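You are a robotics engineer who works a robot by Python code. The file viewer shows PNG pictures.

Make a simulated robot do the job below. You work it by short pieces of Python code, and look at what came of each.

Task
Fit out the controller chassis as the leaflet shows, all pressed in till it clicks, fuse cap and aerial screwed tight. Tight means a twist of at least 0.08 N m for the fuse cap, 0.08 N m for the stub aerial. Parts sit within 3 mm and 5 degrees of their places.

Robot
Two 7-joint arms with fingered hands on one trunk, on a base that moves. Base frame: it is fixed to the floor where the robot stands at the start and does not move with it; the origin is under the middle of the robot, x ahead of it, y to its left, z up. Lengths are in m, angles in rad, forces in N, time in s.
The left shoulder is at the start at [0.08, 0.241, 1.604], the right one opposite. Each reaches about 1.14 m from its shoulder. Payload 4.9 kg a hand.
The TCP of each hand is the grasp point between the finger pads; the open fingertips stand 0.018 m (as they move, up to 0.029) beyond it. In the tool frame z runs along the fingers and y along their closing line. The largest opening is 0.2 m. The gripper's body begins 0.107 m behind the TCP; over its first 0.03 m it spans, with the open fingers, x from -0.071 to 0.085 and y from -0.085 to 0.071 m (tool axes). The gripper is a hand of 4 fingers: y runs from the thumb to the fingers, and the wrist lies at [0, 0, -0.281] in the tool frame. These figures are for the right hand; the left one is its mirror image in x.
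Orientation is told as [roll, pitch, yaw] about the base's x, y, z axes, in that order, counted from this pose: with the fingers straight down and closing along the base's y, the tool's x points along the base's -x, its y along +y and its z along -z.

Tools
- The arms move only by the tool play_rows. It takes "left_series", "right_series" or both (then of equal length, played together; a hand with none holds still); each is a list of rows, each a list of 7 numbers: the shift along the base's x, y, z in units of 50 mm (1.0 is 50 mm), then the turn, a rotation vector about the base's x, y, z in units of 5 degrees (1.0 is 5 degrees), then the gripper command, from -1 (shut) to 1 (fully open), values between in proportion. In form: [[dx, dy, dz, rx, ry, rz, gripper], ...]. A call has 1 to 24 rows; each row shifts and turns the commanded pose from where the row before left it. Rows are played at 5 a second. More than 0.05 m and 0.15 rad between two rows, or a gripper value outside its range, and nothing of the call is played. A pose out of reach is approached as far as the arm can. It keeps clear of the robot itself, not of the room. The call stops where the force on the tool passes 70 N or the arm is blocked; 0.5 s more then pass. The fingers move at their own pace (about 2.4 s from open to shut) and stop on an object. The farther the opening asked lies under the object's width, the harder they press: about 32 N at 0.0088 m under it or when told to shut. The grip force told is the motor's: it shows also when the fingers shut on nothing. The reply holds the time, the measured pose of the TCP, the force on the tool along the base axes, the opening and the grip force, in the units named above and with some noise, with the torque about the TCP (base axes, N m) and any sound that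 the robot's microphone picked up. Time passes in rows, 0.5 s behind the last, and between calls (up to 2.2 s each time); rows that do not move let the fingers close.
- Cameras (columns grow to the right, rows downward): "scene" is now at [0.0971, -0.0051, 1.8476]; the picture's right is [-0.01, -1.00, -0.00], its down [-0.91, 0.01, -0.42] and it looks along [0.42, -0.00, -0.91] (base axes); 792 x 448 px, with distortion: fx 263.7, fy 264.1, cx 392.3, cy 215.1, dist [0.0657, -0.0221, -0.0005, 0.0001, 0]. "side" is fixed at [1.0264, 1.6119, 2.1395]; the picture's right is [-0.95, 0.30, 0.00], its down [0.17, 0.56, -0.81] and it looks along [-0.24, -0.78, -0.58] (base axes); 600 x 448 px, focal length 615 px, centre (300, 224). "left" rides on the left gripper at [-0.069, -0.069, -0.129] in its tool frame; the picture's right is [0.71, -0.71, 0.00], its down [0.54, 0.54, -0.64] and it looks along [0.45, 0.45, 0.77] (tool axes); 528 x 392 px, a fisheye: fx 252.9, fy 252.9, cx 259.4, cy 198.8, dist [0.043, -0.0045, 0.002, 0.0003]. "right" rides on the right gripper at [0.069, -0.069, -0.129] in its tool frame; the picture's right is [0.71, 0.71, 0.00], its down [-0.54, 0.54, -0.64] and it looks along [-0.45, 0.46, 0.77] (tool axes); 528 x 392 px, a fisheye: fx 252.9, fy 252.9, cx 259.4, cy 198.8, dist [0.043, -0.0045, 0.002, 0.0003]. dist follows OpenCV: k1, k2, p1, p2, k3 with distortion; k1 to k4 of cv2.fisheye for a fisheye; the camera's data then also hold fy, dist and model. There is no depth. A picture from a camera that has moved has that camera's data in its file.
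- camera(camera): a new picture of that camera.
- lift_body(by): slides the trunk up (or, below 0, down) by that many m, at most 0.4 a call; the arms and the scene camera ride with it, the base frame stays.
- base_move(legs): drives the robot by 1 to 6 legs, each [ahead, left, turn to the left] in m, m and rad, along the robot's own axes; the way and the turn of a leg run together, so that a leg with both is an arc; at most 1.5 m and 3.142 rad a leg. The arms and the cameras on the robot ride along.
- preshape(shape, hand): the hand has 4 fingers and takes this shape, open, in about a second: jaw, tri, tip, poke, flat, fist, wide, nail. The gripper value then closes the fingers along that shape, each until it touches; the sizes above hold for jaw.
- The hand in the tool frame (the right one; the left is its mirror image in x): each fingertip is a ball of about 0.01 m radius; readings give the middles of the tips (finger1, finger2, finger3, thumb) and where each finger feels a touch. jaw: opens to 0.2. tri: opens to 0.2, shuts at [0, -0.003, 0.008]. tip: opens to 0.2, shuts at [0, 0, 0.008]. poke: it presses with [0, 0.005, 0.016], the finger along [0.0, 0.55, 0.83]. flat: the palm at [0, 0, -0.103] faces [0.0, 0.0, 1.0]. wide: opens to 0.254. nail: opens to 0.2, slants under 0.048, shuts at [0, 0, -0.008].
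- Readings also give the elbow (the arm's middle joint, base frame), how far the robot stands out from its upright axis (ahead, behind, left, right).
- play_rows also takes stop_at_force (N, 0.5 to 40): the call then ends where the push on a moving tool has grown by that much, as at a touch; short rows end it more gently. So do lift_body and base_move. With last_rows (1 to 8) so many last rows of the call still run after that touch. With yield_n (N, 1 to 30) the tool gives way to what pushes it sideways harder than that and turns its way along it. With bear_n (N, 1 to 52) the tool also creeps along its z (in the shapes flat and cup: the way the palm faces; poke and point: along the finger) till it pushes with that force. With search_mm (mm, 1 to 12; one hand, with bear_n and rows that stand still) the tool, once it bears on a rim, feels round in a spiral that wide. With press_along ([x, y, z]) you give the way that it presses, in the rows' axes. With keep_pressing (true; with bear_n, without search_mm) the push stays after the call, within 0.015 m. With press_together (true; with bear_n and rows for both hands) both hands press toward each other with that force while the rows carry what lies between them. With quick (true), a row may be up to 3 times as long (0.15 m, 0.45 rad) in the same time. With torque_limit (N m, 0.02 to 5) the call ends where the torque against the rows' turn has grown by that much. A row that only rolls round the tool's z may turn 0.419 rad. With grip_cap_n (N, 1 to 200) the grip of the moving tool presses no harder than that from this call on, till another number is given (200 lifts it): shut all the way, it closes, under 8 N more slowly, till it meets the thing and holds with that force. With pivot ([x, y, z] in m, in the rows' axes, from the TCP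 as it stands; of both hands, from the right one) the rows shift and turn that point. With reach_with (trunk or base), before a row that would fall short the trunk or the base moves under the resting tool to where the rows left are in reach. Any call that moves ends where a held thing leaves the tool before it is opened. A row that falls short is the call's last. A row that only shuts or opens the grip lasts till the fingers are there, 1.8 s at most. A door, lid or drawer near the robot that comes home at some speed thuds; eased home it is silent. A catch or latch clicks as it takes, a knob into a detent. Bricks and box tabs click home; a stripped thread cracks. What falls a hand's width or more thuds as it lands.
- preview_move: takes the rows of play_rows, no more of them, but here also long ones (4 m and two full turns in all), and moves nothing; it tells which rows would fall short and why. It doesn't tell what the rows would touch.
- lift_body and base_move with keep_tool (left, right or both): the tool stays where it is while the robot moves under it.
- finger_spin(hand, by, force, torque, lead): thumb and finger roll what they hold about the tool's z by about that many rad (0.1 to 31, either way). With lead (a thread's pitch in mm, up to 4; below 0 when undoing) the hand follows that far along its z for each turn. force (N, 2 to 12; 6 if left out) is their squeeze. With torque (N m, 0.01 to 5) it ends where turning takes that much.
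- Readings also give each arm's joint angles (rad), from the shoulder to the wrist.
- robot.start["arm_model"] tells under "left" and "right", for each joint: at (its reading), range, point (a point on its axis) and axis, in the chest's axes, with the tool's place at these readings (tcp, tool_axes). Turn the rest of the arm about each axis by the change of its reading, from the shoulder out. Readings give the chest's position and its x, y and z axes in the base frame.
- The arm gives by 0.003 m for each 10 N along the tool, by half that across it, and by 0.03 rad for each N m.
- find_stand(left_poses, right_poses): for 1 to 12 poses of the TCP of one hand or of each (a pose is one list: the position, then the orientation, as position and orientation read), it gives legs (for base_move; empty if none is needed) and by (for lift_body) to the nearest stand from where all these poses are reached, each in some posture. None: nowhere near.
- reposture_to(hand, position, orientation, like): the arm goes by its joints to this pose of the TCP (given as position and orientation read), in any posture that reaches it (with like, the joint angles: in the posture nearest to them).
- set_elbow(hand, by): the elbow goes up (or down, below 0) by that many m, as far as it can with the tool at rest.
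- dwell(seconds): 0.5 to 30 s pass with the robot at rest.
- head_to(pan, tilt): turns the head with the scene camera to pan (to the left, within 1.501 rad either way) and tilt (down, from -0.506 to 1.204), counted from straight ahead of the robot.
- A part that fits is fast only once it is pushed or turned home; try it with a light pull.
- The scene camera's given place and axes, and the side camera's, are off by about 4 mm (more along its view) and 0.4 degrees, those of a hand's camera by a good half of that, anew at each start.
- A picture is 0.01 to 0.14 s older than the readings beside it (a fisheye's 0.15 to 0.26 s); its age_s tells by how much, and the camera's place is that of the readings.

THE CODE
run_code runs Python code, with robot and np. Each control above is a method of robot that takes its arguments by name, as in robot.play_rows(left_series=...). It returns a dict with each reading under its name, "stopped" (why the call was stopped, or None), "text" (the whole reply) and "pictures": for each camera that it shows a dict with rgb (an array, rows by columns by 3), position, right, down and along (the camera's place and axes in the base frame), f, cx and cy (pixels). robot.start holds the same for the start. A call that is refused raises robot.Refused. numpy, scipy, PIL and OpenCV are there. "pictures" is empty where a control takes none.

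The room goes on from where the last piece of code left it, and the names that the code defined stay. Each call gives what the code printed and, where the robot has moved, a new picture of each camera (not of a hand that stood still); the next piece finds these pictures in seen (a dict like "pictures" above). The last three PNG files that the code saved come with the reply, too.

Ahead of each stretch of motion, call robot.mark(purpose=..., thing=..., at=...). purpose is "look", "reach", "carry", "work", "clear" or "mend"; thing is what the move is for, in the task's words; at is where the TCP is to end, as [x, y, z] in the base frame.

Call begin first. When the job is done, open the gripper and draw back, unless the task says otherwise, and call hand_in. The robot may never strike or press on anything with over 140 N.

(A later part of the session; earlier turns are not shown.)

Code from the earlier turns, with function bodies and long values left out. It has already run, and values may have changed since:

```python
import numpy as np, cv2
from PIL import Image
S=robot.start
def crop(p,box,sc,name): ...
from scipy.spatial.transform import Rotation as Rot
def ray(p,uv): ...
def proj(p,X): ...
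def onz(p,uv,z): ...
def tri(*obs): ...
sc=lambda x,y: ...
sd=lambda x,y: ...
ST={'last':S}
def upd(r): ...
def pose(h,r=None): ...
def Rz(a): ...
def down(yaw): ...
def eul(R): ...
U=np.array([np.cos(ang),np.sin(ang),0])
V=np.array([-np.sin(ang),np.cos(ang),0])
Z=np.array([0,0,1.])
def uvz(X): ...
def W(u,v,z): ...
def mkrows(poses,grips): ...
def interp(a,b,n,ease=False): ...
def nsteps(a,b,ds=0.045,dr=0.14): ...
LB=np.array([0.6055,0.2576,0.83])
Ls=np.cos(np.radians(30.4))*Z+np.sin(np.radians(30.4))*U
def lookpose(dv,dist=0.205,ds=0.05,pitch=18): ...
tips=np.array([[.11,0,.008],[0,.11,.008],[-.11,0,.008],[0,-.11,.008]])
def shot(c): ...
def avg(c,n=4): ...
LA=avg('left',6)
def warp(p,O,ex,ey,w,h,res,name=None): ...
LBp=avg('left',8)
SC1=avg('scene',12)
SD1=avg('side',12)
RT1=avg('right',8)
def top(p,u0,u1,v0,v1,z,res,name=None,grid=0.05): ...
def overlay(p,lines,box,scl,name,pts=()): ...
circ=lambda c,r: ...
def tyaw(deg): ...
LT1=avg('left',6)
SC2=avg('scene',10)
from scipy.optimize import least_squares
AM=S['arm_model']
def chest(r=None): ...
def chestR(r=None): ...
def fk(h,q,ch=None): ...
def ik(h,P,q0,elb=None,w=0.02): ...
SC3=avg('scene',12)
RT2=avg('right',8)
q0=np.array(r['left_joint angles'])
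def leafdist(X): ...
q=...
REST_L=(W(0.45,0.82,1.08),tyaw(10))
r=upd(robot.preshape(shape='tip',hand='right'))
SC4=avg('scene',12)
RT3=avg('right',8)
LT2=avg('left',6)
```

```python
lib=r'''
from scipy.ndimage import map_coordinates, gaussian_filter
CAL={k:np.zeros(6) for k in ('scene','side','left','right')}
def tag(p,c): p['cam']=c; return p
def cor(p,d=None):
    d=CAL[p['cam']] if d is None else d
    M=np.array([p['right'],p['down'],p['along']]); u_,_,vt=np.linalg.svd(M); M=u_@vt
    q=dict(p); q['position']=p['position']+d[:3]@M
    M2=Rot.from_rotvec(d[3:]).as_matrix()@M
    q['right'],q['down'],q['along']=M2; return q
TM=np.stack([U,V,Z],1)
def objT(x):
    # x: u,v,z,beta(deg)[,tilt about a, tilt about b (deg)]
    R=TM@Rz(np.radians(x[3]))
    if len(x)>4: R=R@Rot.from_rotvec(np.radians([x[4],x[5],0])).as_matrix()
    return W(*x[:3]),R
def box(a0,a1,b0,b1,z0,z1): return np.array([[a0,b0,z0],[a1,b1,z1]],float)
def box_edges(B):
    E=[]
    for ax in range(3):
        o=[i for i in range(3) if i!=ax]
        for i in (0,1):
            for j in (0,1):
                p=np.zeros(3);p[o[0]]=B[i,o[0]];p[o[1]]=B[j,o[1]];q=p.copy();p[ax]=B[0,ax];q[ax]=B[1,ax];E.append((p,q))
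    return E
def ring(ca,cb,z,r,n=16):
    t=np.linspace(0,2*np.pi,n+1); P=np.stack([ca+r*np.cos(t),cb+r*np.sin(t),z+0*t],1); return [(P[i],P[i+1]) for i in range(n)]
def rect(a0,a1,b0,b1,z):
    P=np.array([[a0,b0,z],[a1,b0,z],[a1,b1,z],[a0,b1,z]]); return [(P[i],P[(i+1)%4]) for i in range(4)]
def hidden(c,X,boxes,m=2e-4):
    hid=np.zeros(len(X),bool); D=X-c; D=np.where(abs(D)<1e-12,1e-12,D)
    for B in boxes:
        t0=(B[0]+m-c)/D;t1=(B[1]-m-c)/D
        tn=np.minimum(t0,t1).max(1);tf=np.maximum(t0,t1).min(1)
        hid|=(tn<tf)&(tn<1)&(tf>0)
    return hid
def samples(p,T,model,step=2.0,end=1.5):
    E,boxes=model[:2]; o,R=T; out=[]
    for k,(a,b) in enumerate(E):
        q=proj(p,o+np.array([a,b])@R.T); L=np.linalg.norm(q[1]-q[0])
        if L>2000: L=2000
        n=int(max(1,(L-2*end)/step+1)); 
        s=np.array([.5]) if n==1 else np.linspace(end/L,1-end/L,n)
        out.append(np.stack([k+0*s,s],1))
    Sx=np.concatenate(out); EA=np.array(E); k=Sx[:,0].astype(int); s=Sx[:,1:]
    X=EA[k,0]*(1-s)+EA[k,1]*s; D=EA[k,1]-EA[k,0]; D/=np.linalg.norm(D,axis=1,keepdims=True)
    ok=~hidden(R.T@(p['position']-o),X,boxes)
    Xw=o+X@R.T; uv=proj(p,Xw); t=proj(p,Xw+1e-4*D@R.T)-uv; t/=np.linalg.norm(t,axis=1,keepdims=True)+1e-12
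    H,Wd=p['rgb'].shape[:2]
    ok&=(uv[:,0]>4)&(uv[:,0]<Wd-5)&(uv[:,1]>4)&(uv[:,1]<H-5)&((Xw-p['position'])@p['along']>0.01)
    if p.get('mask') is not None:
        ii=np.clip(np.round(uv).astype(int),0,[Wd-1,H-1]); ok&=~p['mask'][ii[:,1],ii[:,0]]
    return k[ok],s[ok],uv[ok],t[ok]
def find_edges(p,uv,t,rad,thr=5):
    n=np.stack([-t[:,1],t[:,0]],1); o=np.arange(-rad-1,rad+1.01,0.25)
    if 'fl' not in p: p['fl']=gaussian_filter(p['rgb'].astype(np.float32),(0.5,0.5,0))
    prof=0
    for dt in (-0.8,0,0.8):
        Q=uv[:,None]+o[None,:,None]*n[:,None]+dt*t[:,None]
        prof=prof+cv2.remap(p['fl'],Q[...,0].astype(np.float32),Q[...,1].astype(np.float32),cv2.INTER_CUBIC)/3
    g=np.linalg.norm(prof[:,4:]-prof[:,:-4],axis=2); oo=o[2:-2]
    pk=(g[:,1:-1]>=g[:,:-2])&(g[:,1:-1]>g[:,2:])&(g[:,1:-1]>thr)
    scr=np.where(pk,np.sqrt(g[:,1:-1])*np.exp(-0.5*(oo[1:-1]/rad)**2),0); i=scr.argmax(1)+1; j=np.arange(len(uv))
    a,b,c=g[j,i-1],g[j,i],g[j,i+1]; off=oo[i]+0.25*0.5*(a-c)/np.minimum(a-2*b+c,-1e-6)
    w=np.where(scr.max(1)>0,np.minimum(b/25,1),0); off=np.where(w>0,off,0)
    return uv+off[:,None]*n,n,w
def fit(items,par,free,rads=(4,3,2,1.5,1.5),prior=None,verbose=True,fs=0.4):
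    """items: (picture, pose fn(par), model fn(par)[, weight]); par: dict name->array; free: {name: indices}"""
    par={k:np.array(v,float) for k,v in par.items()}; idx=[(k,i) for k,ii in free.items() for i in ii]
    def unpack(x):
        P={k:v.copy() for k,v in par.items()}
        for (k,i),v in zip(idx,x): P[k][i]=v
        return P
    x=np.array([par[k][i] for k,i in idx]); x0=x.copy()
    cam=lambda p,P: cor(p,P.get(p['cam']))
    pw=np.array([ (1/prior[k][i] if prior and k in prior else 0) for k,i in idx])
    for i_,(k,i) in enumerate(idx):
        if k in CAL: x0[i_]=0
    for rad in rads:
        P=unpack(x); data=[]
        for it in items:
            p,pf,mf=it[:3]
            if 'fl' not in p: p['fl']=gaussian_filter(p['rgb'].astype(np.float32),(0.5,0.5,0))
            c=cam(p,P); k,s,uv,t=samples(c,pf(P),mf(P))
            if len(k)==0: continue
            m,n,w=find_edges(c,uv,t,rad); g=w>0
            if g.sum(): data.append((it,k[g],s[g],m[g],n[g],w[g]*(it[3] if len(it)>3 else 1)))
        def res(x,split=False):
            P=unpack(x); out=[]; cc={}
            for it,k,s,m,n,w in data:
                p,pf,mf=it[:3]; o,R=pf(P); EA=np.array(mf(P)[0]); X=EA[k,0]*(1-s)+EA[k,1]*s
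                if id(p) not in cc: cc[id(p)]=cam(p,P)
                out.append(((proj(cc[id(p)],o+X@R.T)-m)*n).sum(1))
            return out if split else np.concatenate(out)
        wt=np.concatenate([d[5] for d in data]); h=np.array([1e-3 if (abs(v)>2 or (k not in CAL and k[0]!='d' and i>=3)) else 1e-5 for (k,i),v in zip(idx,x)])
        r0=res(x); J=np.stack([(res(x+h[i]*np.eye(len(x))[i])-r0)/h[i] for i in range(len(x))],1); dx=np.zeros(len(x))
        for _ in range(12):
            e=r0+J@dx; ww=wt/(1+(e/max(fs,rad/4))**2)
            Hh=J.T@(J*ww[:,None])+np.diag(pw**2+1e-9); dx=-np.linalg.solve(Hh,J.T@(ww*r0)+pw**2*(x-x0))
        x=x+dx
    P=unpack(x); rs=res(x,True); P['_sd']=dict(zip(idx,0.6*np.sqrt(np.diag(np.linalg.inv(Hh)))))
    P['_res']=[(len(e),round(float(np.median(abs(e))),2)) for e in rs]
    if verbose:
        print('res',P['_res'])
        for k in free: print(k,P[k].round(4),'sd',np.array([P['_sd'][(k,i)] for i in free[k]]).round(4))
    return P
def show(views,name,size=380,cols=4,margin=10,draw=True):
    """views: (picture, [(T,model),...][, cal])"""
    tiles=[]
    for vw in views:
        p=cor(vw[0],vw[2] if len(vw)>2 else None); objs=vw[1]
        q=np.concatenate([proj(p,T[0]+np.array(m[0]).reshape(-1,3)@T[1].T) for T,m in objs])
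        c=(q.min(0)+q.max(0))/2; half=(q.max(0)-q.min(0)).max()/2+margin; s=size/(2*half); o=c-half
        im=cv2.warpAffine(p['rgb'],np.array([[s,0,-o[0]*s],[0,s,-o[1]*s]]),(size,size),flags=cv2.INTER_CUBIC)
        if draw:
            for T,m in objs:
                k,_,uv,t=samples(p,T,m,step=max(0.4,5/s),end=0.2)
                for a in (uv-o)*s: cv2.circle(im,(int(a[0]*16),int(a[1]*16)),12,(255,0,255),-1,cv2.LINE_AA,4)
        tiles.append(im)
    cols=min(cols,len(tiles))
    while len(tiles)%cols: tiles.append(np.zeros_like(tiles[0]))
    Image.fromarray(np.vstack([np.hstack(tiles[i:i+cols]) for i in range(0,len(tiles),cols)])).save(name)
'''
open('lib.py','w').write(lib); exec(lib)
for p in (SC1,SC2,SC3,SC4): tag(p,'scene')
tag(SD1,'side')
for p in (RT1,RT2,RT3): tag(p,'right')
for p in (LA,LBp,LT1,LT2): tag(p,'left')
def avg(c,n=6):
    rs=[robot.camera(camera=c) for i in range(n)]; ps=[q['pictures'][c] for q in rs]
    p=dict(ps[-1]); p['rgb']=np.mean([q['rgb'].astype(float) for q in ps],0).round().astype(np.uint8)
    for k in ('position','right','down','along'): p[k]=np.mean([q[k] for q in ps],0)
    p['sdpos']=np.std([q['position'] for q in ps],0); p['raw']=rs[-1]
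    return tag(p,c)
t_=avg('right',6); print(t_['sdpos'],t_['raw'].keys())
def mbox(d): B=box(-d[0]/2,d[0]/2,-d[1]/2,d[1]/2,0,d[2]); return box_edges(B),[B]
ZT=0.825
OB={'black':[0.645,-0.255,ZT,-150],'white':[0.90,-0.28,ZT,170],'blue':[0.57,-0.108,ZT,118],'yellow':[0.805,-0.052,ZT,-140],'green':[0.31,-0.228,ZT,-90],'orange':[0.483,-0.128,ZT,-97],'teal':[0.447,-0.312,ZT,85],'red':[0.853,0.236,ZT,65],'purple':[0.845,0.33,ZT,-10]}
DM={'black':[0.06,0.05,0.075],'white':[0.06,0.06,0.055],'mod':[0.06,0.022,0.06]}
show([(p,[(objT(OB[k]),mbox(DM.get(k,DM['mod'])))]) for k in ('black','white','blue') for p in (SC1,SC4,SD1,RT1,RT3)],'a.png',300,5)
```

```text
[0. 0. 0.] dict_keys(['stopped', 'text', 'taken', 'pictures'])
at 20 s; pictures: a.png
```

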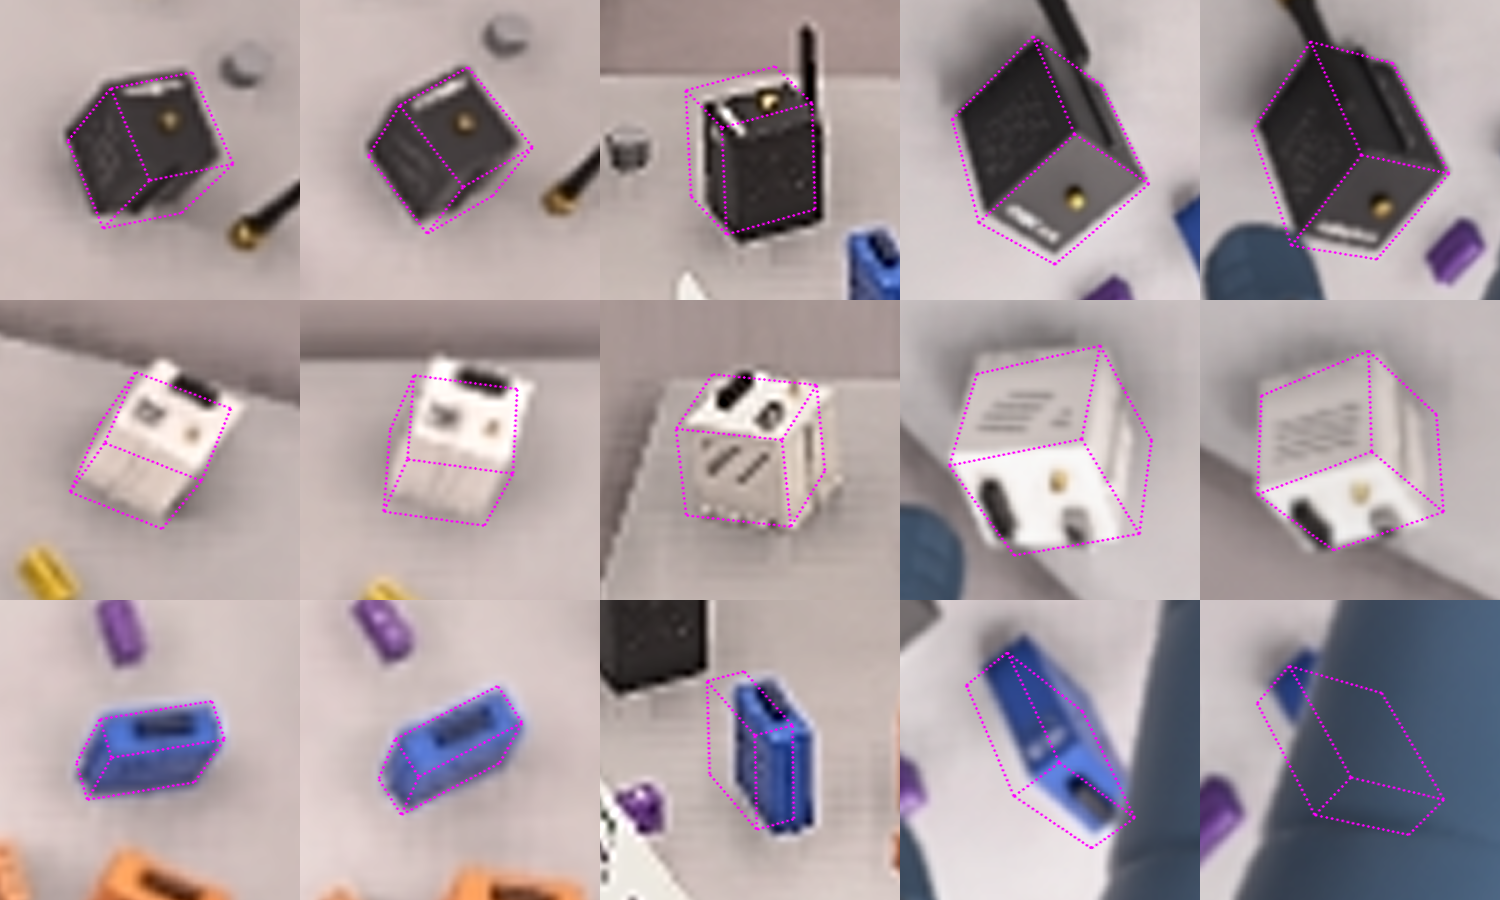

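```python
lib2=r'''
CAMT={'right':np.array([0.069,-0.069,-0.129]),'left':np.array([-0.069,-0.069,-0.129])}
def handmask(p,r,rad=0.015):
    h=p['cam']; o,R=pose(h,r); m=np.zeros(p['rgb'].shape[:2],np.uint8); c=cor(p)
    def ball(X,rr):
        Xw=o+R@X; d=np.linalg.norm(Xw-c['position']); q=proj(c,Xw)
        if np.all(abs(q)<3000): cv2.circle(m,(int(q[0]),int(q[1])),int(253*1.05*np.arcsin(min(0.99,rr/d)))+1,1,-1)
    for tp in np.array(r[h+'_fingertips']):
        e=np.array([tp[0],tp[1],0]); e/=np.linalg.norm(e)+1e-9; b=e*0.05+np.array([0,0,-0.112])
        L=np.linalg.norm(tp-b); bul=np.sqrt(max(0,0.14**2-L**2))*0.4
        for s in np.linspace(0,1,25): ball(b+(tp-b)*s+e*bul*4*s*(1-s),rad+(0.0115-rad)*s**3)
        ball(b+np.array([0,0,-0.01]),0.022)
    ball(np.array([0,0,-0.135]),0.045)
    yy,xx=np.mgrid[:m.shape[0],:m.shape[1]]; m[np.hypot(xx-259.4,yy-198.8)>290]=1
    p['mask']=m>0; p['tool']=(o,R); p['rd']=r; return p
def look(h,n=6): return handmask(avg(h,n),ST['last'])
'''
open('lib2.py','w').write(lib2); exec(lib2)
handmask(RT1,S); handmask(RT3,r)
im=np.hstack([np.where(p['mask'][...,None],p['rgb']//2+np.array([120,0,0],np.uint8),p['rgb']) for p in (RT1,RT3)]); Image.fromarray(im.astype(np.uint8)).save('b.png')
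par={k:np.array(v,float) for k,v in OB.items()}
par['black'][:2]+=[0.001,0.002]; par['white'][:2]+=[0.004,-0.003]; par['blue'][:2]+=[-0.004,-0.001]
par.update(dblack=DM['black'],dwhite=DM['white'],dmod=DM['mod'],dz=[ZT],table=[0.62,0.181,ZT,0.0],dtab=[0.71,1.2])
for c in CAL: par[c]=CAL[c].copy()
def posef(k): return lambda P: objT([P[k][0],P[k][1],P['dz'][0],P[k][3]])
def modf(k): return lambda P: mbox(P['d'+k] if 'd'+k in P else P['dmod'])
tabf=lambda P:(rect(-P['dtab'][0]/2,P['dtab'][0]/2,-P['dtab'][1]/2,P['dtab'][1]/2,0),[])
pr={c:[.003,.003,.005,.005,.005,.005] for c in ('scene','side')}; pr.update({c:[.002,.002,.003,.003,.003,.003] for c in ('left','right')})
# coarse side offset from the earlier residuals
views=(SC1,SC4,SD1,RT1,RT3)
items=[(p,posef(k),modf(k)) for k in OB for p in views]
free={k:[0,1,3] for k in OB}; free.update(dblack=[0,1,2],dwhite=[0,1,2],dmod=[0,1,2],dz=[0],side=range(6),scene=range(6),right=range(6))
par=fit(items,par,{**{k:[0,1,3] for k in OB},'side':[3,4]},rads=(4,3,3,2),prior=pr,verbose=False)
par={k:v for k,v in par.items() if k[0]!='_'}
par=fit(items,par,free,rads=(3,2,1.5,1.5),prior=pr)
show([(p,[(posef(k)(par),modf(k)(par))],par[p['cam']]) for p in (SC4,SD1,RT1) for k in OB],'a.png',180,9,margin=5)
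```

```text
res [(43, 0.17), (42, 0.17), (48, 0.1), (115, 0.12), (91, 0.17), (34, 0.13), (39, 0.2), (42, 0.25), (101, 0.18), (84, 0.26), (30, 0.15), (30, 0.1), (35, 0.1), (38, 0.14), (29, 0.19), (30, 0.27), (39, 0.17), (61, 0.18), (34, 0.12), (34, 0.2), (30, 0.19), (64, 0.24), (18, 0.49), (33, 0.21), (30, 0.14), (32, 0.23), (37, 0.14), (33, 0.13), (30, 0.17), (17, 0.21), (25, 0.22), (26, 0.16), (39, 0.17), (9, 0.26), (20, 0.18), (30, 0.11), (46, 0.13), (7, 1.41)]
black [   0.6453   -0.2533    0.825  -152.9238] sd [0.0007 0.0006 0.3409]
white [  0.9021  -0.2846   0.825  158.9769] sd [0.001  0.0009 0.3814]
blue [  0.5658  -0.1112   0.825  113.5773] sd [0.0007 0.0007 0.6242]
yellow [   0.794    -0.054     0.825  -132.9064] sd [0.0009 0.0009 0.6903]
green [  0.3131  -0.2324   0.825  -92.4103] sd [0.0007 0.0006 0.6492]
orange [  0.48    -0.1312   0.825  -99.0216] sd [0.0007 0.0008 0.9962]
teal [ 0.4436 -0.3173  0.825  84.667 ] sd [0.0007 0.0007 0.7994]
red [ 0.8409  0.2319  0.825  72.6519] sd [0.001  0.0012 1.0171]
purple [  0.8354   0.3268   0.825  -11.4345] sd [0.0011 0.0012 1.1456]
dblack [0.0569 0.0484 0.0724] sd [0.0003 0.0003 0.0004]
dwhite [0.0574 0.0581 0.0598] sd [0.0004 0.0005 0.0004]
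dmod [0.0574 0.0235 0.0593] sd [0.0004 0.0002 0.0004]
dz [0.8228] sd [0.0016]
side [-0.0005 -0.0008 -0.0008 -0.0011  0.0031 -0.0015] sd [0.0017 0.0017 0.0028 0.0008 0.0007 0.0015]
scene [ 0.0013  0.0007  0.0004  0.0038 -0.      0.0003] sd [0.0015 0.0015 0.0015 0.0013 0.0014 0.0012]
right [-0.0007  0.001   0.0025 -0.0002  0.0004 -0.0013] sd [0.0008 0.0009 0.0012 0.0011 0.0013 0.0011]
at 20 s; pictures: b.png, a.png
```

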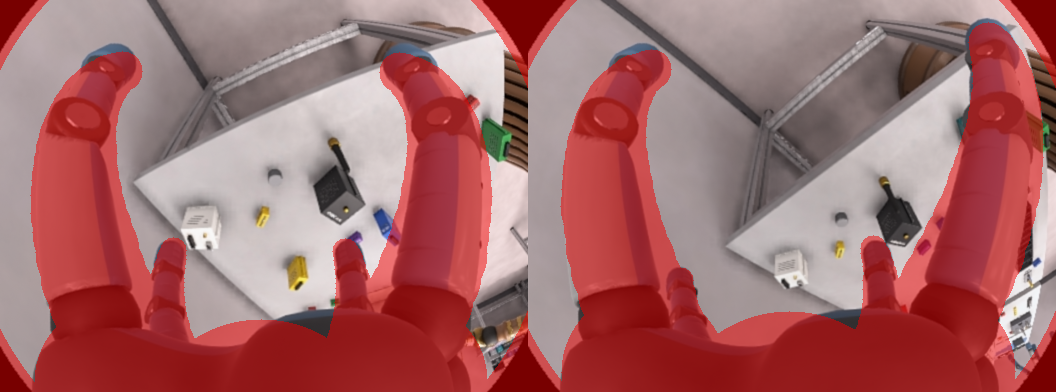

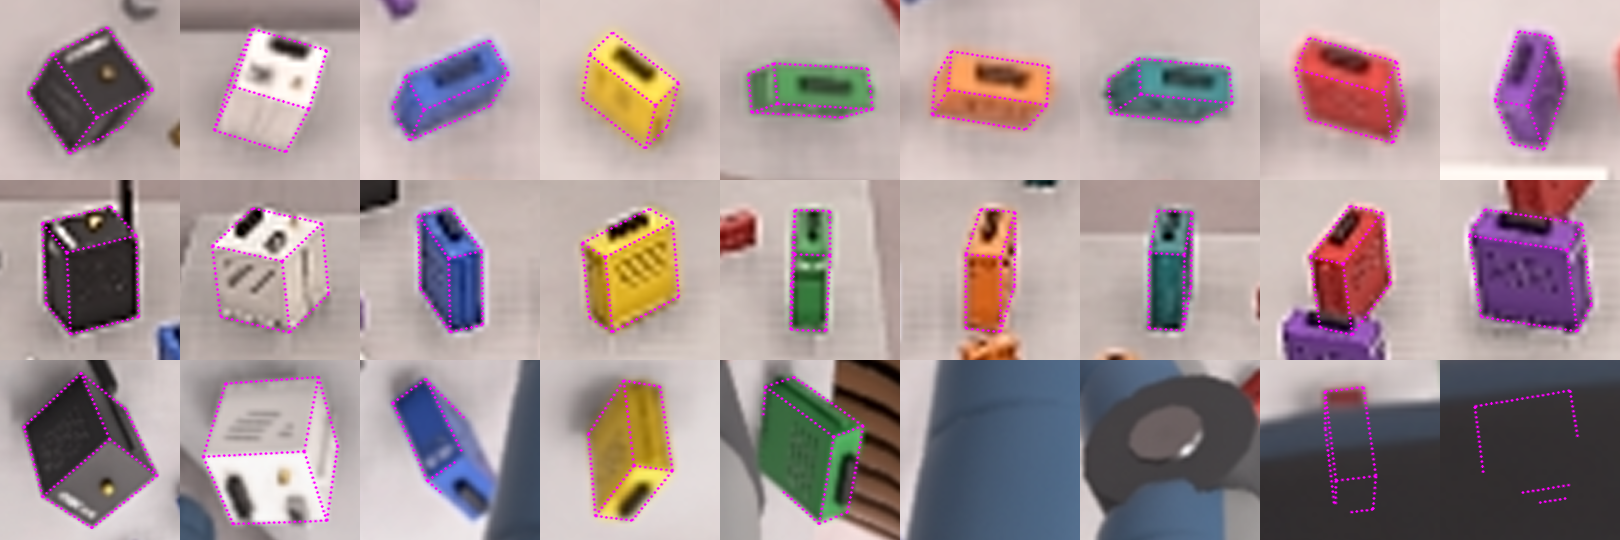

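```python
par={k:v for k,v in par.items() if k[0]!='_'}
for c in CAL: CAL[c]=par[c].copy()
lib3=r'''
def gval(o): return float(np.clip(o/0.1-1,-1,1))
def tpose(u,v,z,psi,tilt=0,lean=0):
    # psi: table yaw (deg); tilt about tool y, lean about tool x (deg)
    return W(u,v,z), tyaw(psi)@Rot.from_rotvec(np.radians([lean,tilt,0])).as_matrix()
def psi_of(R): y=R[:,1]; return np.degrees(np.arctan2(-(y@U),y@V))
def spline_path(pts,rad=0.04):
    # polyline with rounded corners, densely sampled
    pts=[np.array(p,float) for p in pts]; out=[pts[0]]
    for i in range(1,len(pts)-1):
        a,b,c=pts[i-1:i+2]; la,lc=np.linalg.norm(b-a),np.linalg.norm(c-b)
        ra=min(rad,la*(0.5 if i>1 else 0.6)); rc=min(rad,lc*(0.5 if i<len(pts)-2 else 0.6))
        p0=b+(a-b)/la*ra; p1=b+(c-b)/lc*rc
        for t in np.linspace(0,1,12): out.append((1-t)**2*p0+2*t*(1-t)*b+t*t*p1)
    out.append(pts[-1]); out=np.array(out); s=np.r_[0,np.cumsum(np.linalg.norm(np.diff(out,axis=0),axis=1))]
    return out,s
def plan(a,vias,b,turn=None,hold=(0,0),ds=0.046,dr=0.145,rad=0.04,ease=True):
    """poses from a to b through vias; turn: total yaw in deg (picks the way round); no turning in the first/last hold metres"""
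    P,s=spline_path([a[0]]+list(vias)+[b[0]],rad); L=max(s[-1],1e-9)
    d=(psi_of(b[1])-psi_of(a[1])+180)%360-180
    if turn is not None: d+=360*round((turn-d)/360)
    d=np.radians(d); rest=Rot.from_matrix((Rz(d)@a[1]).T@b[1]).as_rotvec()
    h0,h1=hold; Lm=max(L-h0-h1,1e-9)
    def at(x):
        f=np.clip((x-h0)/Lm,0,1)
        return np.array([np.interp(x,s,P[:,i]) for i in range(3)]), Rz(d*f)@a[1]@Rot.from_rotvec(rest*f).as_matrix()
    rot=np.hypot(abs(d),np.linalg.norm(rest)); xs=np.linspace(0,L,601); xm=(xs[1:]+xs[:-1])/2
    c=np.where((xm>h0)&(xm<L-h1),max(1/ds,rot/Lm/dr),1/ds)*L/600; C=np.r_[0,np.cumsum(c)]
    n=max(1,int(np.ceil(C[-1]))); w=np.ones(n)
    if ease and C[-1]>1.2: w=np.r_[0.45,np.ones(max(0,int(np.ceil(C[-1]-1.25)))),0.55,0.25]
    tt=np.cumsum(w)/w.sum()*C[-1]
    return [a]+[at(np.interp(t,C,xs)) for t in tt[:-1]]+[b]
def rep(h,r):
    p,R=pose(h,r); print('t',r['time_s'],'stop',r['stopped'],'uvz',uvz(p),'psi %.1f'%psi_of(R),'z',uvz(R[:,2]).round(3),'F',uvz(r[h+'_contact_force']).round(1),'T',uvz(r[h+'_torque']).round(2),'open',r[h+'_opening'],'grip',r[h+'_finger_force'])
    skip=('time_s','left_','right_','trunk travel','robot x','stands out','chest ','head pan','left joints','right joints')
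    for l in r['text'].split('\n'):
        if l and (not l.startswith(skip) or 'touch' in l or 'mean' in l): print('   |',l)
def run(h,poses,g,**kw):
    rows=mkrows(poses,g); n=int(np.ceil(len(rows)/24)); m=int(np.ceil(len(rows)/n))
    for i in range(0,len(rows),m):
        r=upd(robot.play_rows(**{h+'_series':rows[i:i+m]},**kw))
        if r['stopped']: break
    rep(h,r); return r
def pv(h,poses,g=0):
    ps=poses if len(poses)<=25 else [poses[int(round(i))] for i in np.linspace(0,len(poses)-1,25)]
    print(len(poses)-1,'rows:',robot.preview_move(**{h+'_series':mkrows(ps,g)})['text'].split('fingertips at')[0])
def mark(purpose,thing,at): robot.mark(purpose=purpose,thing=thing,at=[float(x) for x in at])
'''
open('lib3.py','w').write(lib3); exec(lib3)
for p,rr in ((RT1,S),(RT3,r),(t_,r)):
    o,R=pose('right',rr); print(R.T@(p['position']-o), (np.array([p['right'],p['down'],p['along']])@R).round(4).ravel())
b=par['black']; G=tpose(b[0],b[1],0.955,b[3]+90)
path=plan(pose('right'),[W(b[0],b[1]-0.05,1.01)],G); pv('right',path)
mark('reach','black power module',W(b[0],b[1],0.895))
r=run('right',path,gval(0.088)); print(r['right_fingertips'],r['right_joint angles'])
K1=look('right')
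show([(K1,[(posef('black')(par),modf('black')(par))])],'a.png',700,margin=40)
```

```text
[ 0.0694 -0.0705 -0.1282] [ 0.7085  0.7058 -0.0001 -0.5405  0.5423 -0.6432 -0.4538  0.4558  0.7658]
[ 0.069  -0.0696 -0.1307] [ 0.7063  0.7079 -0.0016 -0.5434  0.5407 -0.6421 -0.4538  0.4545  0.7665]
[ 0.069  -0.0696 -0.1307] [ 0.7063  0.7079 -0.0016 -0.5434  0.5407 -0.6421 -0.4538  0.4545  0.7665]
10 rows: every row is in reach
right 
t 23.4 stop None uvz [ 0.645  -0.2535  0.9584] psi -62.9 z [-0.004 -0.002 -1.   ] F [ 0.3 -0.1 -0.1] T [-0.01 -0.01  0.02] open 0.0865 grip 0.0
[[0.1464, -0.0001, -0.013], [0.0006, 0.0531, 0.008], [-0.1467, -0.0002, -0.0126], [-0.0001, -0.0537, 0.0074]] [1.262, 0.009, -1.042, 1.866, 0.007, -1.871, -0.679]
at 23 s; pictures: scene, right, side, a.png
```

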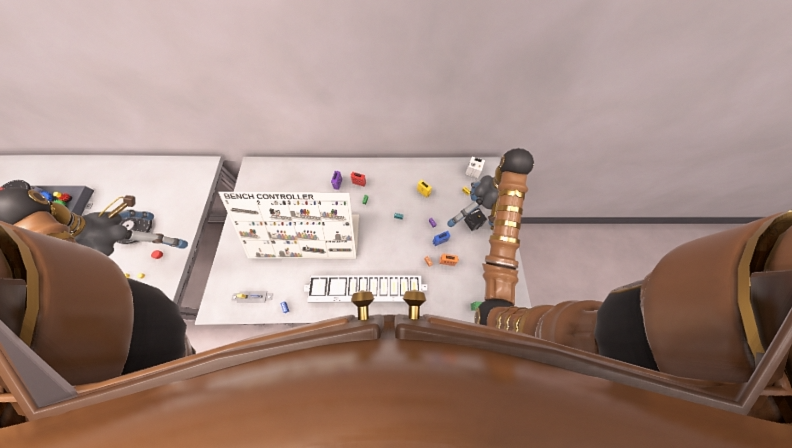

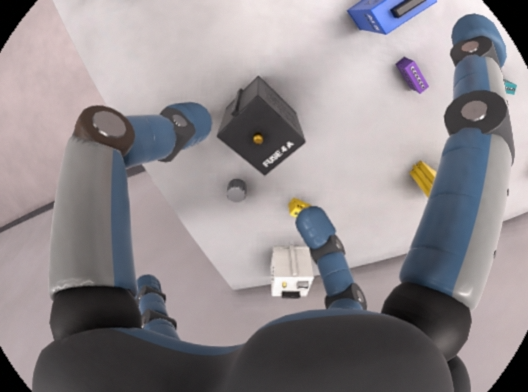

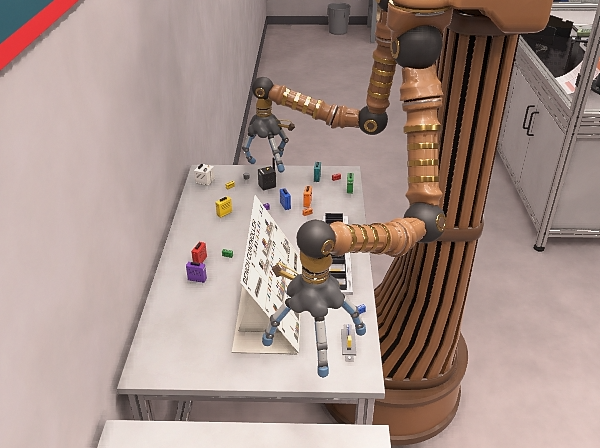

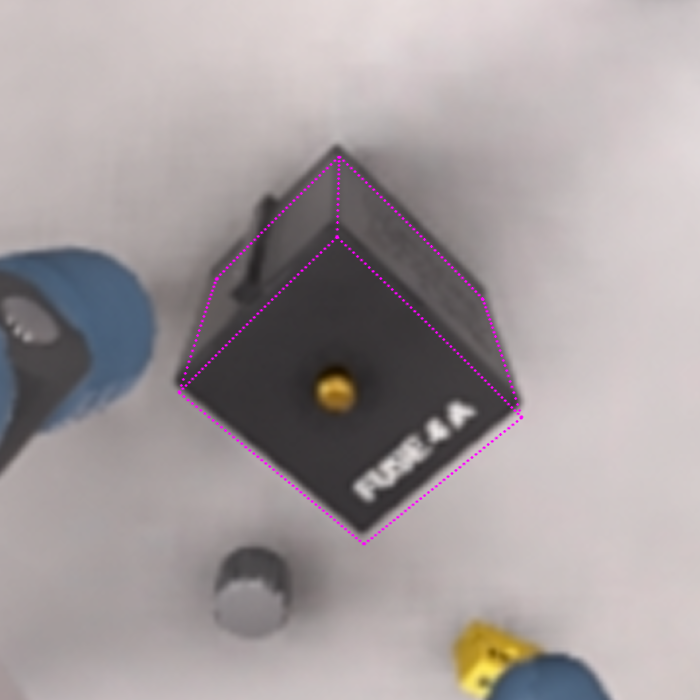

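```python
print(K1['raw']['text'],K1['raw']['taken'],K1['sdpos'])
print(r['pictures']['right']['position'],K1['position'],seen['right']['position'],seen['right']['age_s'])
for i in range(3):
    q=robot.camera(camera='right'); p=q['pictures']['right']; print(q['taken'],p['position'],p['along'],p['age_s'])
K2=look('right')
print(np.abs(K2['rgb'].astype(float)-K1['rgb']).mean(), np.abs(K2['rgb'].astype(float)-r['pictures']['right']['rgb']).mean())
q=robot.preview_move(right_series=[[0,0,0,0,0,0,gval(0.088)]]); print(q['text'],q.keys())
show([(p,[(posef('black')(par),modf('black')(par))]) for p in (K1,K2)],'a.png',450,margin=15)
```

```text
taken  [0. 0. 0.]
Traceback (most recent call last):
  File "code16", line 3, in <module>
    print(r['pictures']['right']['position'],K1['position'],seen['right']['position'],seen['right']['age_s'])
          ~~~~~~~~~~~~~^^^^^^^^^
KeyError: 'right'
at 23 s; pictures: none, as the robot has not moved
```

```python
print(r['pictures'].keys(),K1['position'],seen['right']['position'],seen['right']['age_s'])
for i in range(3):
    q=robot.camera(camera='right'); p=q['pictures']['right']; print(p['position'],p['along'],p['age_s'])
K2=look('right')
print(np.abs(K2['rgb'].astype(float)-K1['rgb']).mean(), np.abs(K2['rgb'].astype(float)-seen['right']['rgb']).mean())
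show([(p,[(posef('black')(par),modf('black')(par))]) for p in (K1,K2)],'a.png',450,margin=15)
```

```text
dict_keys([]) [ 0.4499 -0.3881  1.088 ] [ 0.4499 -0.3881  1.088 ] 0.162
[ 0.4499 -0.3881  1.088 ] [ 0.5125 -0.3839 -0.768 ] 0.162
[ 0.4499 -0.3881  1.088 ] [ 0.5125 -0.3839 -0.768 ] 0.162
[ 0.4499 -0.3881  1.088 ] [ 0.5125 -0.3839 -0.768 ] 0.162
2.870371444032158 1.5796903988868274
at 23 s; pictures: a.png
```

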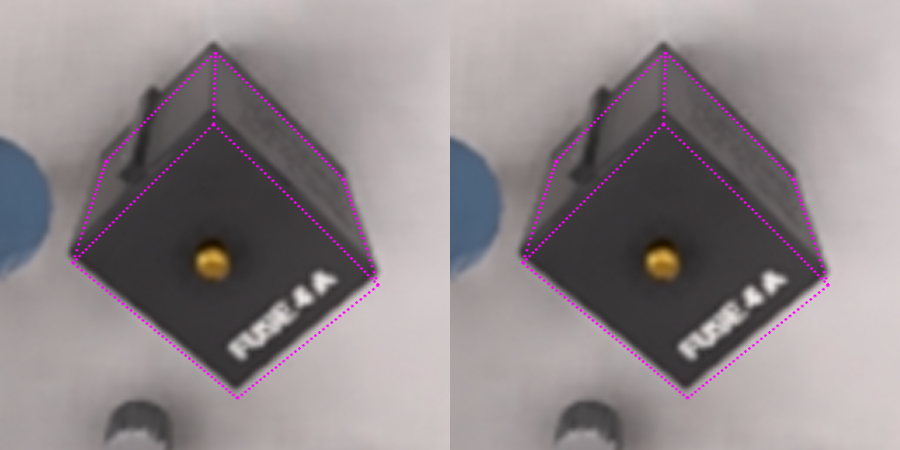

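```python
D=[]
for i in range(6):
    r=upd(robot.dwell(seconds=0.5)); p=robot.camera(camera='right')['pictures']['right']; o,R=pose('right',r)
    print(r['time_s'],uvz(o),r['right_orientation'],uvz(p['position']),p['along'],R.T@(p['position']-o),r['chest position'],r['right_fingertips'][1]); D.append((r,p))
print(r['text'])
```

```text
23.9 [ 0.645  -0.2533  0.9582] [-0.006, 0.0, -1.425] [ 0.5505 -0.2233  1.0879] [ 0.5123 -0.3835 -0.7684] [ 0.0697 -0.0712 -0.1293] [0.1439, 0.0405, 1.6044] [0.0006, 0.0531, 0.008]
24.4 [ 0.645  -0.2533  0.9583] [-0.006, 0.0, -1.425] [ 0.5505 -0.2233  1.0879] [ 0.5123 -0.3835 -0.7684] [ 0.0697 -0.0712 -0.1292] [0.1438, 0.0405, 1.6044] [0.0006, 0.0531, 0.008]
24.9 [ 0.645  -0.2533  0.9583] [-0.006, 0.0, -1.425] [ 0.5505 -0.2233  1.0879] [ 0.5123 -0.3835 -0.7684] [ 0.0697 -0.0712 -0.1292] [0.1438, 0.0405, 1.6044] [0.0006, 0.0531, 0.008]
25.4 [ 0.645  -0.2533  0.9583] [-0.006, 0.0, -1.425] [ 0.5505 -0.2233  1.0879] [ 0.5123 -0.3835 -0.7684] [ 0.0697 -0.0712 -0.1292] [0.1438, 0.0405, 1.6044] [0.0006, 0.0531, 0.008]
26.0 [ 0.645  -0.2533  0.9583] [-0.006, 0.0, -1.425] [ 0.5505 -0.2233  1.0879] [ 0.5123 -0.3835 -0.7684] [ 0.0697 -0.0712 -0.1292] [0.1438, 0.0405, 1.6044] [0.0006, 0.0531, 0.008]
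26.5 [ 0.645  -0.2533  0.9583] [-0.006, 0.0, -1.425] [ 0.5505 -0.2233  1.0879] [ 0.5123 -0.3835 -0.7684] [ 0.0697 -0.0712 -0.1292] [0.1438, 0.0405, 1.6044] [0.0006, 0.0531, 0.008]
time_s: 26.5
left_position: [0.6886, 0.6335, 1.0803]
left_orientation: [0.003, 0.001, -0.151]
left_contact_force: [-1.1, -0.2, -0.4]
left_mean force: [0.25, -0.11, 0.04]
left_torque: [-0.02, -0.02, -0.02]
left_opening: 0.1998
left_finger_force: 0.1
left_shape: jaw
left_fingertips: [[-0.1096, -0.0003, 0.009], [-0.0006, 0.11, 0.0079], [0.11, 0.0005, 0.0082], [0.0001, -0.1092, 0.0077]]
left_joint angles: [1.854, 0.478, -0.998, 1.785, 0.44, -2.014, 1.026]
left_elbow: [0.3343, 0.4712, 1.2192]
right_position: [0.5297, -0.4467, 0.9583]
right_orientation: [-0.006, 0.0, -1.425]
right_contact_force: [0.4, -0.4, -0.5]
right_mean force: [-0.18, -0.07, 0.2]
right_torque: [-0.02, -0.01, 0.01]
right_opening: 0.0868
right_finger_force: 0.0
right_shape: tip
right_fingertips: [[0.1464, -0.0001, -0.013], [0.0006, 0.0531, 0.008], [-0.1467, -0.0002, -0.0126], [-0.0001, -0.0537, 0.0074]]
right_joint angles: [1.262, 0.01, -1.042, 1.864, 0.007, -1.871, -0.679]
right_elbow: [0.1779, -0.2413, 1.159]
trunk travel left (down, up): [-0.622, 0.218]
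robot x, y, heading: [0.1442, 0.036, -0.315]
stands out: [0.614, 0.3, 0.857, 0.488]
chest position: [0.1438, 0.0405, 1.6044]
chest axes: [[0.9504, -0.3111, -0.0021], [0.3111, 0.9504, -0.0015], [0.0025, 0.0007, 1.0]]
head pan, tilt: [-0.01, 1.138]
at 26 s; pictures: scene, side
```

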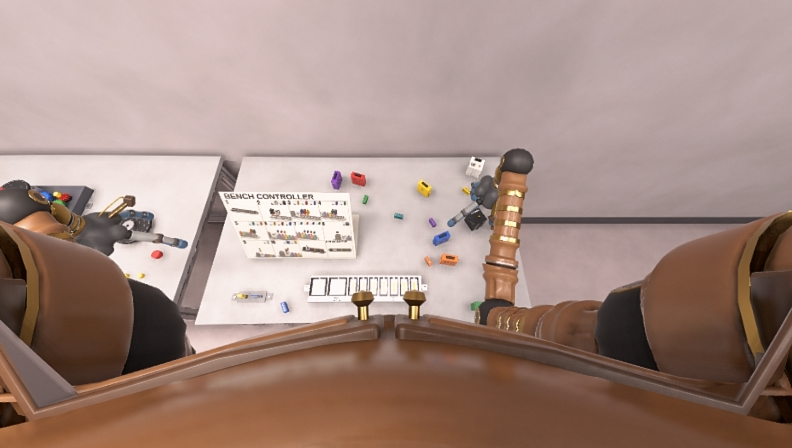

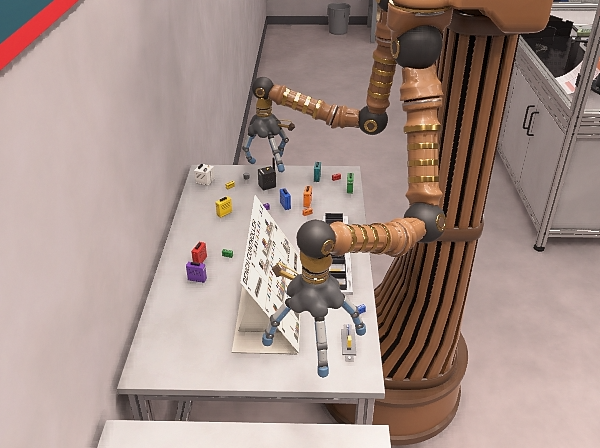

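```python
K1=look('right')
print(np.abs(K2['rgb'].astype(float)-K1['rgb']).mean())
views=(SC1,SC4,SD1,RT1,RT3)
items=[(p,posef(k),modf(k)) for k in OB for p in views]+[(K1,posef(k),modf(k)) for k in ('black','white','blue','yellow')]
P1=fit(items,par,free,rads=(3,2,1.5,1.5),prior=pr)
cR=np.array([[0.7071,0.7071,0],[-0.5417,0.5417,-0.6428],[-0.4545,0.4545,0.7660]]); cT=np.array([0.0693,-0.0700,-0.1293])
def viatool(p):
    q=dict(p); o,R=p['tool']; q['position']=o+R@cT; q['right'],q['down'],q['along']=cR@R.T; return q
A_,B_,C_=viatool(RT1),viatool(RT3),viatool(K1)
items2=[(p,posef(k),modf(k)) for k in OB for p in (SC1,SC4,SD1,A_,B_)]+[(C_,posef(k),modf(k)) for k in ('black','white','blue','yellow')]
P2=fit(items2,par,free,rads=(3,2,1.5,1.5),prior=pr)
show([(K1,[(posef(k)(P1),modf(k)(P1))],P1['right']) for k in ('black','white','blue')],'a.png',450,margin=12)
```

```text
5.808536577509792
res [(43, 0.17), (42, 0.2), (48, 0.08), (115, 0.19), (95, 0.25), (34, 0.07), (39, 0.14), (42, 0.25), (100, 0.21), (84, 0.26), (30, 0.19), (30, 0.12), (36, 0.16), (41, 0.3), (29, 0.21), (30, 0.27), (39, 0.2), (61, 0.24), (34, 0.11), (34, 0.22), (30, 0.18), (64, 0.23), (18, 0.44), (33, 0.23), (30, 0.09), (32, 0.21), (37, 0.12), (33, 0.14), (30, 0.19), (17, 0.21), (25, 0.2), (26, 0.19), (39, 0.2), (9, 0.17), (20, 0.19), (30, 0.12), (46, 0.13), (7, 1.34), (195, 0.16), (112, 0.31), (86, 0.13), (35, 0.19)]
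black [   0.6441   -0.2512    0.825  -152.5956] sd [0.0002 0.0002 0.1658]
white [  0.9005  -0.2826   0.825  159.3904] sd [0.0003 0.0002 0.2821]
blue [  0.565   -0.1096   0.825  113.4175] sd [0.0003 0.0004 0.2713]
yellow [   0.792    -0.052     0.825  -133.5715] sd [0.0004 0.0004 0.5384]
green [  0.3122  -0.2314   0.825  -92.2101] sd [0.0005 0.0005 0.6422]
orange [  0.4791  -0.1296   0.825  -98.9156] sd [0.0005 0.0007 0.9799]
teal [ 0.4428 -0.3159  0.825  85.0342] sd [0.0004 0.0006 0.7974]
red [ 0.839   0.2338  0.825  72.313 ] sd [0.0006 0.0009 1.0119]
purple [  0.8336   0.3284   0.825  -11.6465] sd [0.0007 0.0008 1.1474]
dblack [0.0572 0.0493 0.0719] sd [0.0002 0.0001 0.0003]
dwhite [0.0572 0.0582 0.0594] sd [0.0003 0.0003 0.0003]
dmod [0.0573 0.0236 0.0595] sd [0.0003 0.0002 0.0003]
dz [0.8234] sd [0.0014]
side [-0.0003 -0.0009  0.0006 -0.0009  0.0028 -0.0003] sd [0.0017 0.0016 0.0024 0.0008 0.0007 0.0013]
scene [0.0012 0.0004 0.0001 0.0048 0.0014 0.0012] sd [0.0014 0.0014 0.0015 0.0013 0.0013 0.001 ]
right [-0.0006  0.0019  0.0041  0.0003 -0.0038 -0.0006] sd [0.0004 0.0009 0.001  0.0008 0.0009 0.0008]
res [(44, 0.17), (41, 0.21), (48, 0.09), (116, 0.16), (93, 0.32), (35, 0.07), (39, 0.16), (42, 0.27), (99, 0.21), (83, 0.21), (30, 0.16), (30, 0.1), (36, 0.12), (41, 0.16), (29, 0.27), (31, 0.28), (39, 0.21), (60, 0.28), (35, 0.11), (34, 0.26), (30, 0.25), (64, 0.21), (21, 0.4), (32, 0.23), (30, 0.13), (33, 0.25), (37, 0.12), (33, 0.15), (30, 0.16), (17, 0.4), (25, 0.24), (26, 0.2), (39, 0.19), (9, 0.34), (20, 0.19), (30, 0.11), (46, 0.14), (7, 0.73), (197, 0.14), (109, 0.31), (86, 0.11), (34, 0.13)]
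black [   0.6438   -0.2507    0.825  -152.7218] sd [0.0002 0.0002 0.1667]
white [  0.9012  -0.2828   0.825  159.2457] sd [0.0003 0.0002 0.2806]
blue [  0.5647  -0.1088   0.825  113.3974] sd [0.0003 0.0004 0.2664]
yellow [   0.7927   -0.0512    0.825  -133.912 ] sd [0.0004 0.0004 0.5439]
green [  0.3112  -0.2303   0.825  -92.611 ] sd [0.0005 0.0005 0.6648]
orange [  0.4787  -0.1288   0.825  -99.0229] sd [0.0005 0.0007 0.9585]
teal [ 0.4423 -0.3156  0.825  84.7824] sd [0.0004 0.0006 0.7681]
red [ 0.8396  0.2351  0.825  72.9045] sd [0.0006 0.0009 1.0249]
purple [  0.8341   0.3297   0.825  -11.7777] sd [0.0007 0.0008 1.1401]
dblack [0.0574 0.0495 0.0716] sd [0.0002 0.0001 0.0003]
dwhite [0.0576 0.0586 0.0593] sd [0.0003 0.0003 0.0003]
dmod [0.0574 0.0235 0.0601] sd [0.0003 0.0001 0.0003]
dz [0.8233] sd [0.0014]
side [-0.0007 -0.0008 -0.0029 -0.0007  0.0025 -0.0009] sd [0.0017 0.0016 0.0024 0.0008 0.0007 0.0013]
scene [ 0.0005  0.0005 -0.0018  0.0046  0.0018  0.0005] sd [0.0014 0.0014 0.0015 0.0013 0.0013 0.001 ]
right [-0.0006  0.0002  0.0026  0.0026 -0.0042 -0.0027] sd [0.0004 0.0009 0.001  0.0008 0.0009 0.0008]
at 26 s; pictures: a.png
```

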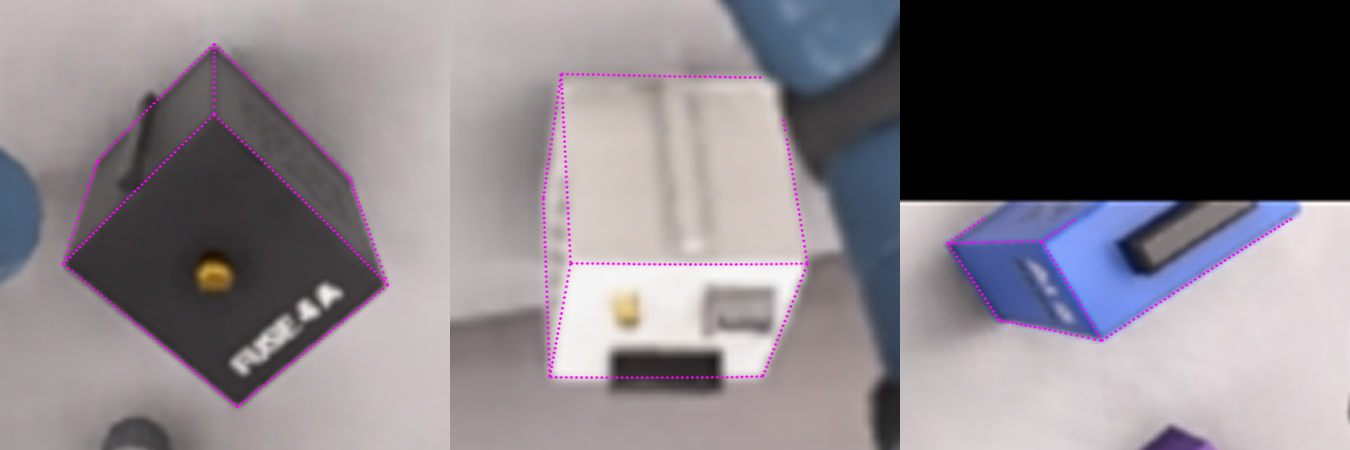

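```python
def blend(p):
    if 'tool' not in p: return p
    q=viatool(p)
    for k in ('position','right','down','along'): q[k]=(q[k]+p[k])/2
    return q
def mrib(d,rb):
    B=box(-d[0]/2,d[0]/2,-d[1]/2,d[1]/2,0,d[2]); C=box(d[0]/2-0.001,d[0]/2+rb[0],rb[3]-rb[1]/2,rb[3]+rb[1]/2,0,d[2]-rb[2])
    C2=C.copy(); C2[0,0]=d[0]/2
    return box_edges(B)+box_edges(C2),[B,C]
par={k:v for k,v in P1.items() if k[0]!='_'}; par['drib']=np.array([0.003,0.006,0.008,0.0])
def modf(k): return lambda P: mrib(P['d'+k] if 'd'+k in P else P['dmod'],P['drib'])
A_,B_,C_=blend(RT1),blend(RT3),blend(K1)
items=[(p,posef(k),modf(k)) for k in OB for p in (SC1,SC4,SD1,A_,B_)]+[(C_,posef(k),modf(k)) for k in ('black','white','blue','yellow')]
par=fit(items,par,{**free,'drib':[0,1,2,3]},rads=(2,1.5,1.5,1.2),prior=pr); par={k:v for k,v in par.items() if k[0]!='_'}
for c in CAL: CAL[c]=par[c].copy()
vs=[(C_,'black'),(B_,'black'),(C_,'white'),(A_,'green')]
show([(p,[(posef(k)(par),modf(k)(par))]) for p,k in vs],'a.png',400,margin=4)
show([(p,[(posef(k)(par),modf(k)(par))]) for p,k in vs],'b.png',400,margin=4,draw=False)
```

```text
res [(60, 0.23), (54, 0.26), (49, 0.09), (154, 0.18), (136, 0.25), (53, 0.15), (53, 0.2), (62, 0.25), (132, 0.25), (109, 0.23), (41, 0.22), (42, 0.16), (57, 0.2), (42, 0.23), (43, 0.31), (41, 0.29), (40, 0.19), (81, 0.3), (38, 0.11), (37, 0.22), (30, 0.2), (102, 0.26), (20, 0.43), (37, 0.24), (33, 0.13), (33, 0.22), (48, 0.12), (46, 0.16), (52, 0.19), (17, 0.22), (26, 0.22), (29, 0.22), (63, 0.24), (9, 0.15), (20, 0.16), (32, 0.11), (49, 0.13), (7, 1.0), (229, 0.17), (155, 0.3), (86, 0.12), (66, 0.22)]
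black [   0.644    -0.251     0.825  -152.5614] sd [0.0002 0.0002 0.1562]
white [  0.901   -0.2825   0.825  159.2397] sd [0.0003 0.0002 0.2566]
blue [  0.5647  -0.1092   0.825  113.5047] sd [0.0003 0.0004 0.2596]
yellow [   0.7921   -0.0515    0.825  -134.2641] sd [0.0003 0.0004 0.4837]
green [  0.3115  -0.2311   0.825  -92.4815] sd [0.0005 0.0005 0.5717]
orange [  0.4788  -0.1294   0.825  -98.9254] sd [0.0005 0.0006 0.9279]
teal [ 0.4424 -0.3163  0.825  84.7556] sd [0.0004 0.0005 0.6639]
red [ 0.8393  0.2344  0.825  72.1601] sd [0.0006 0.0008 0.8535]
purple [  0.8337   0.3292   0.825  -11.5784] sd [0.0007 0.0008 1.0763]
dblack [0.0572 0.0494 0.0717] sd [0.0002 0.0001 0.0003]
dwhite [0.0573 0.0585 0.0592] sd [0.0003 0.0003 0.0003]
dmod [0.0573 0.0236 0.0598] sd [0.0003 0.0001 0.0003]
dz [0.8233] sd [0.0014]
side [-0.0005 -0.0006 -0.0011 -0.0009  0.0026 -0.0008] sd [0.0017 0.0016 0.0024 0.0008 0.0007 0.0013]
scene [ 0.001   0.0004 -0.0014  0.005   0.0018  0.0011] sd [0.0014 0.0014 0.0015 0.0013 0.0012 0.0009]
right [-0.0006  0.001   0.0032  0.0016 -0.0043 -0.0014] sd [0.0003 0.0009 0.001  0.0008 0.0008 0.0007]
drib [ 0.0037  0.0046  0.0031 -0.    ] sd [0.0001 0.0002 0.0005 0.0001]
at 26 s; pictures: a.png, b.png
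```

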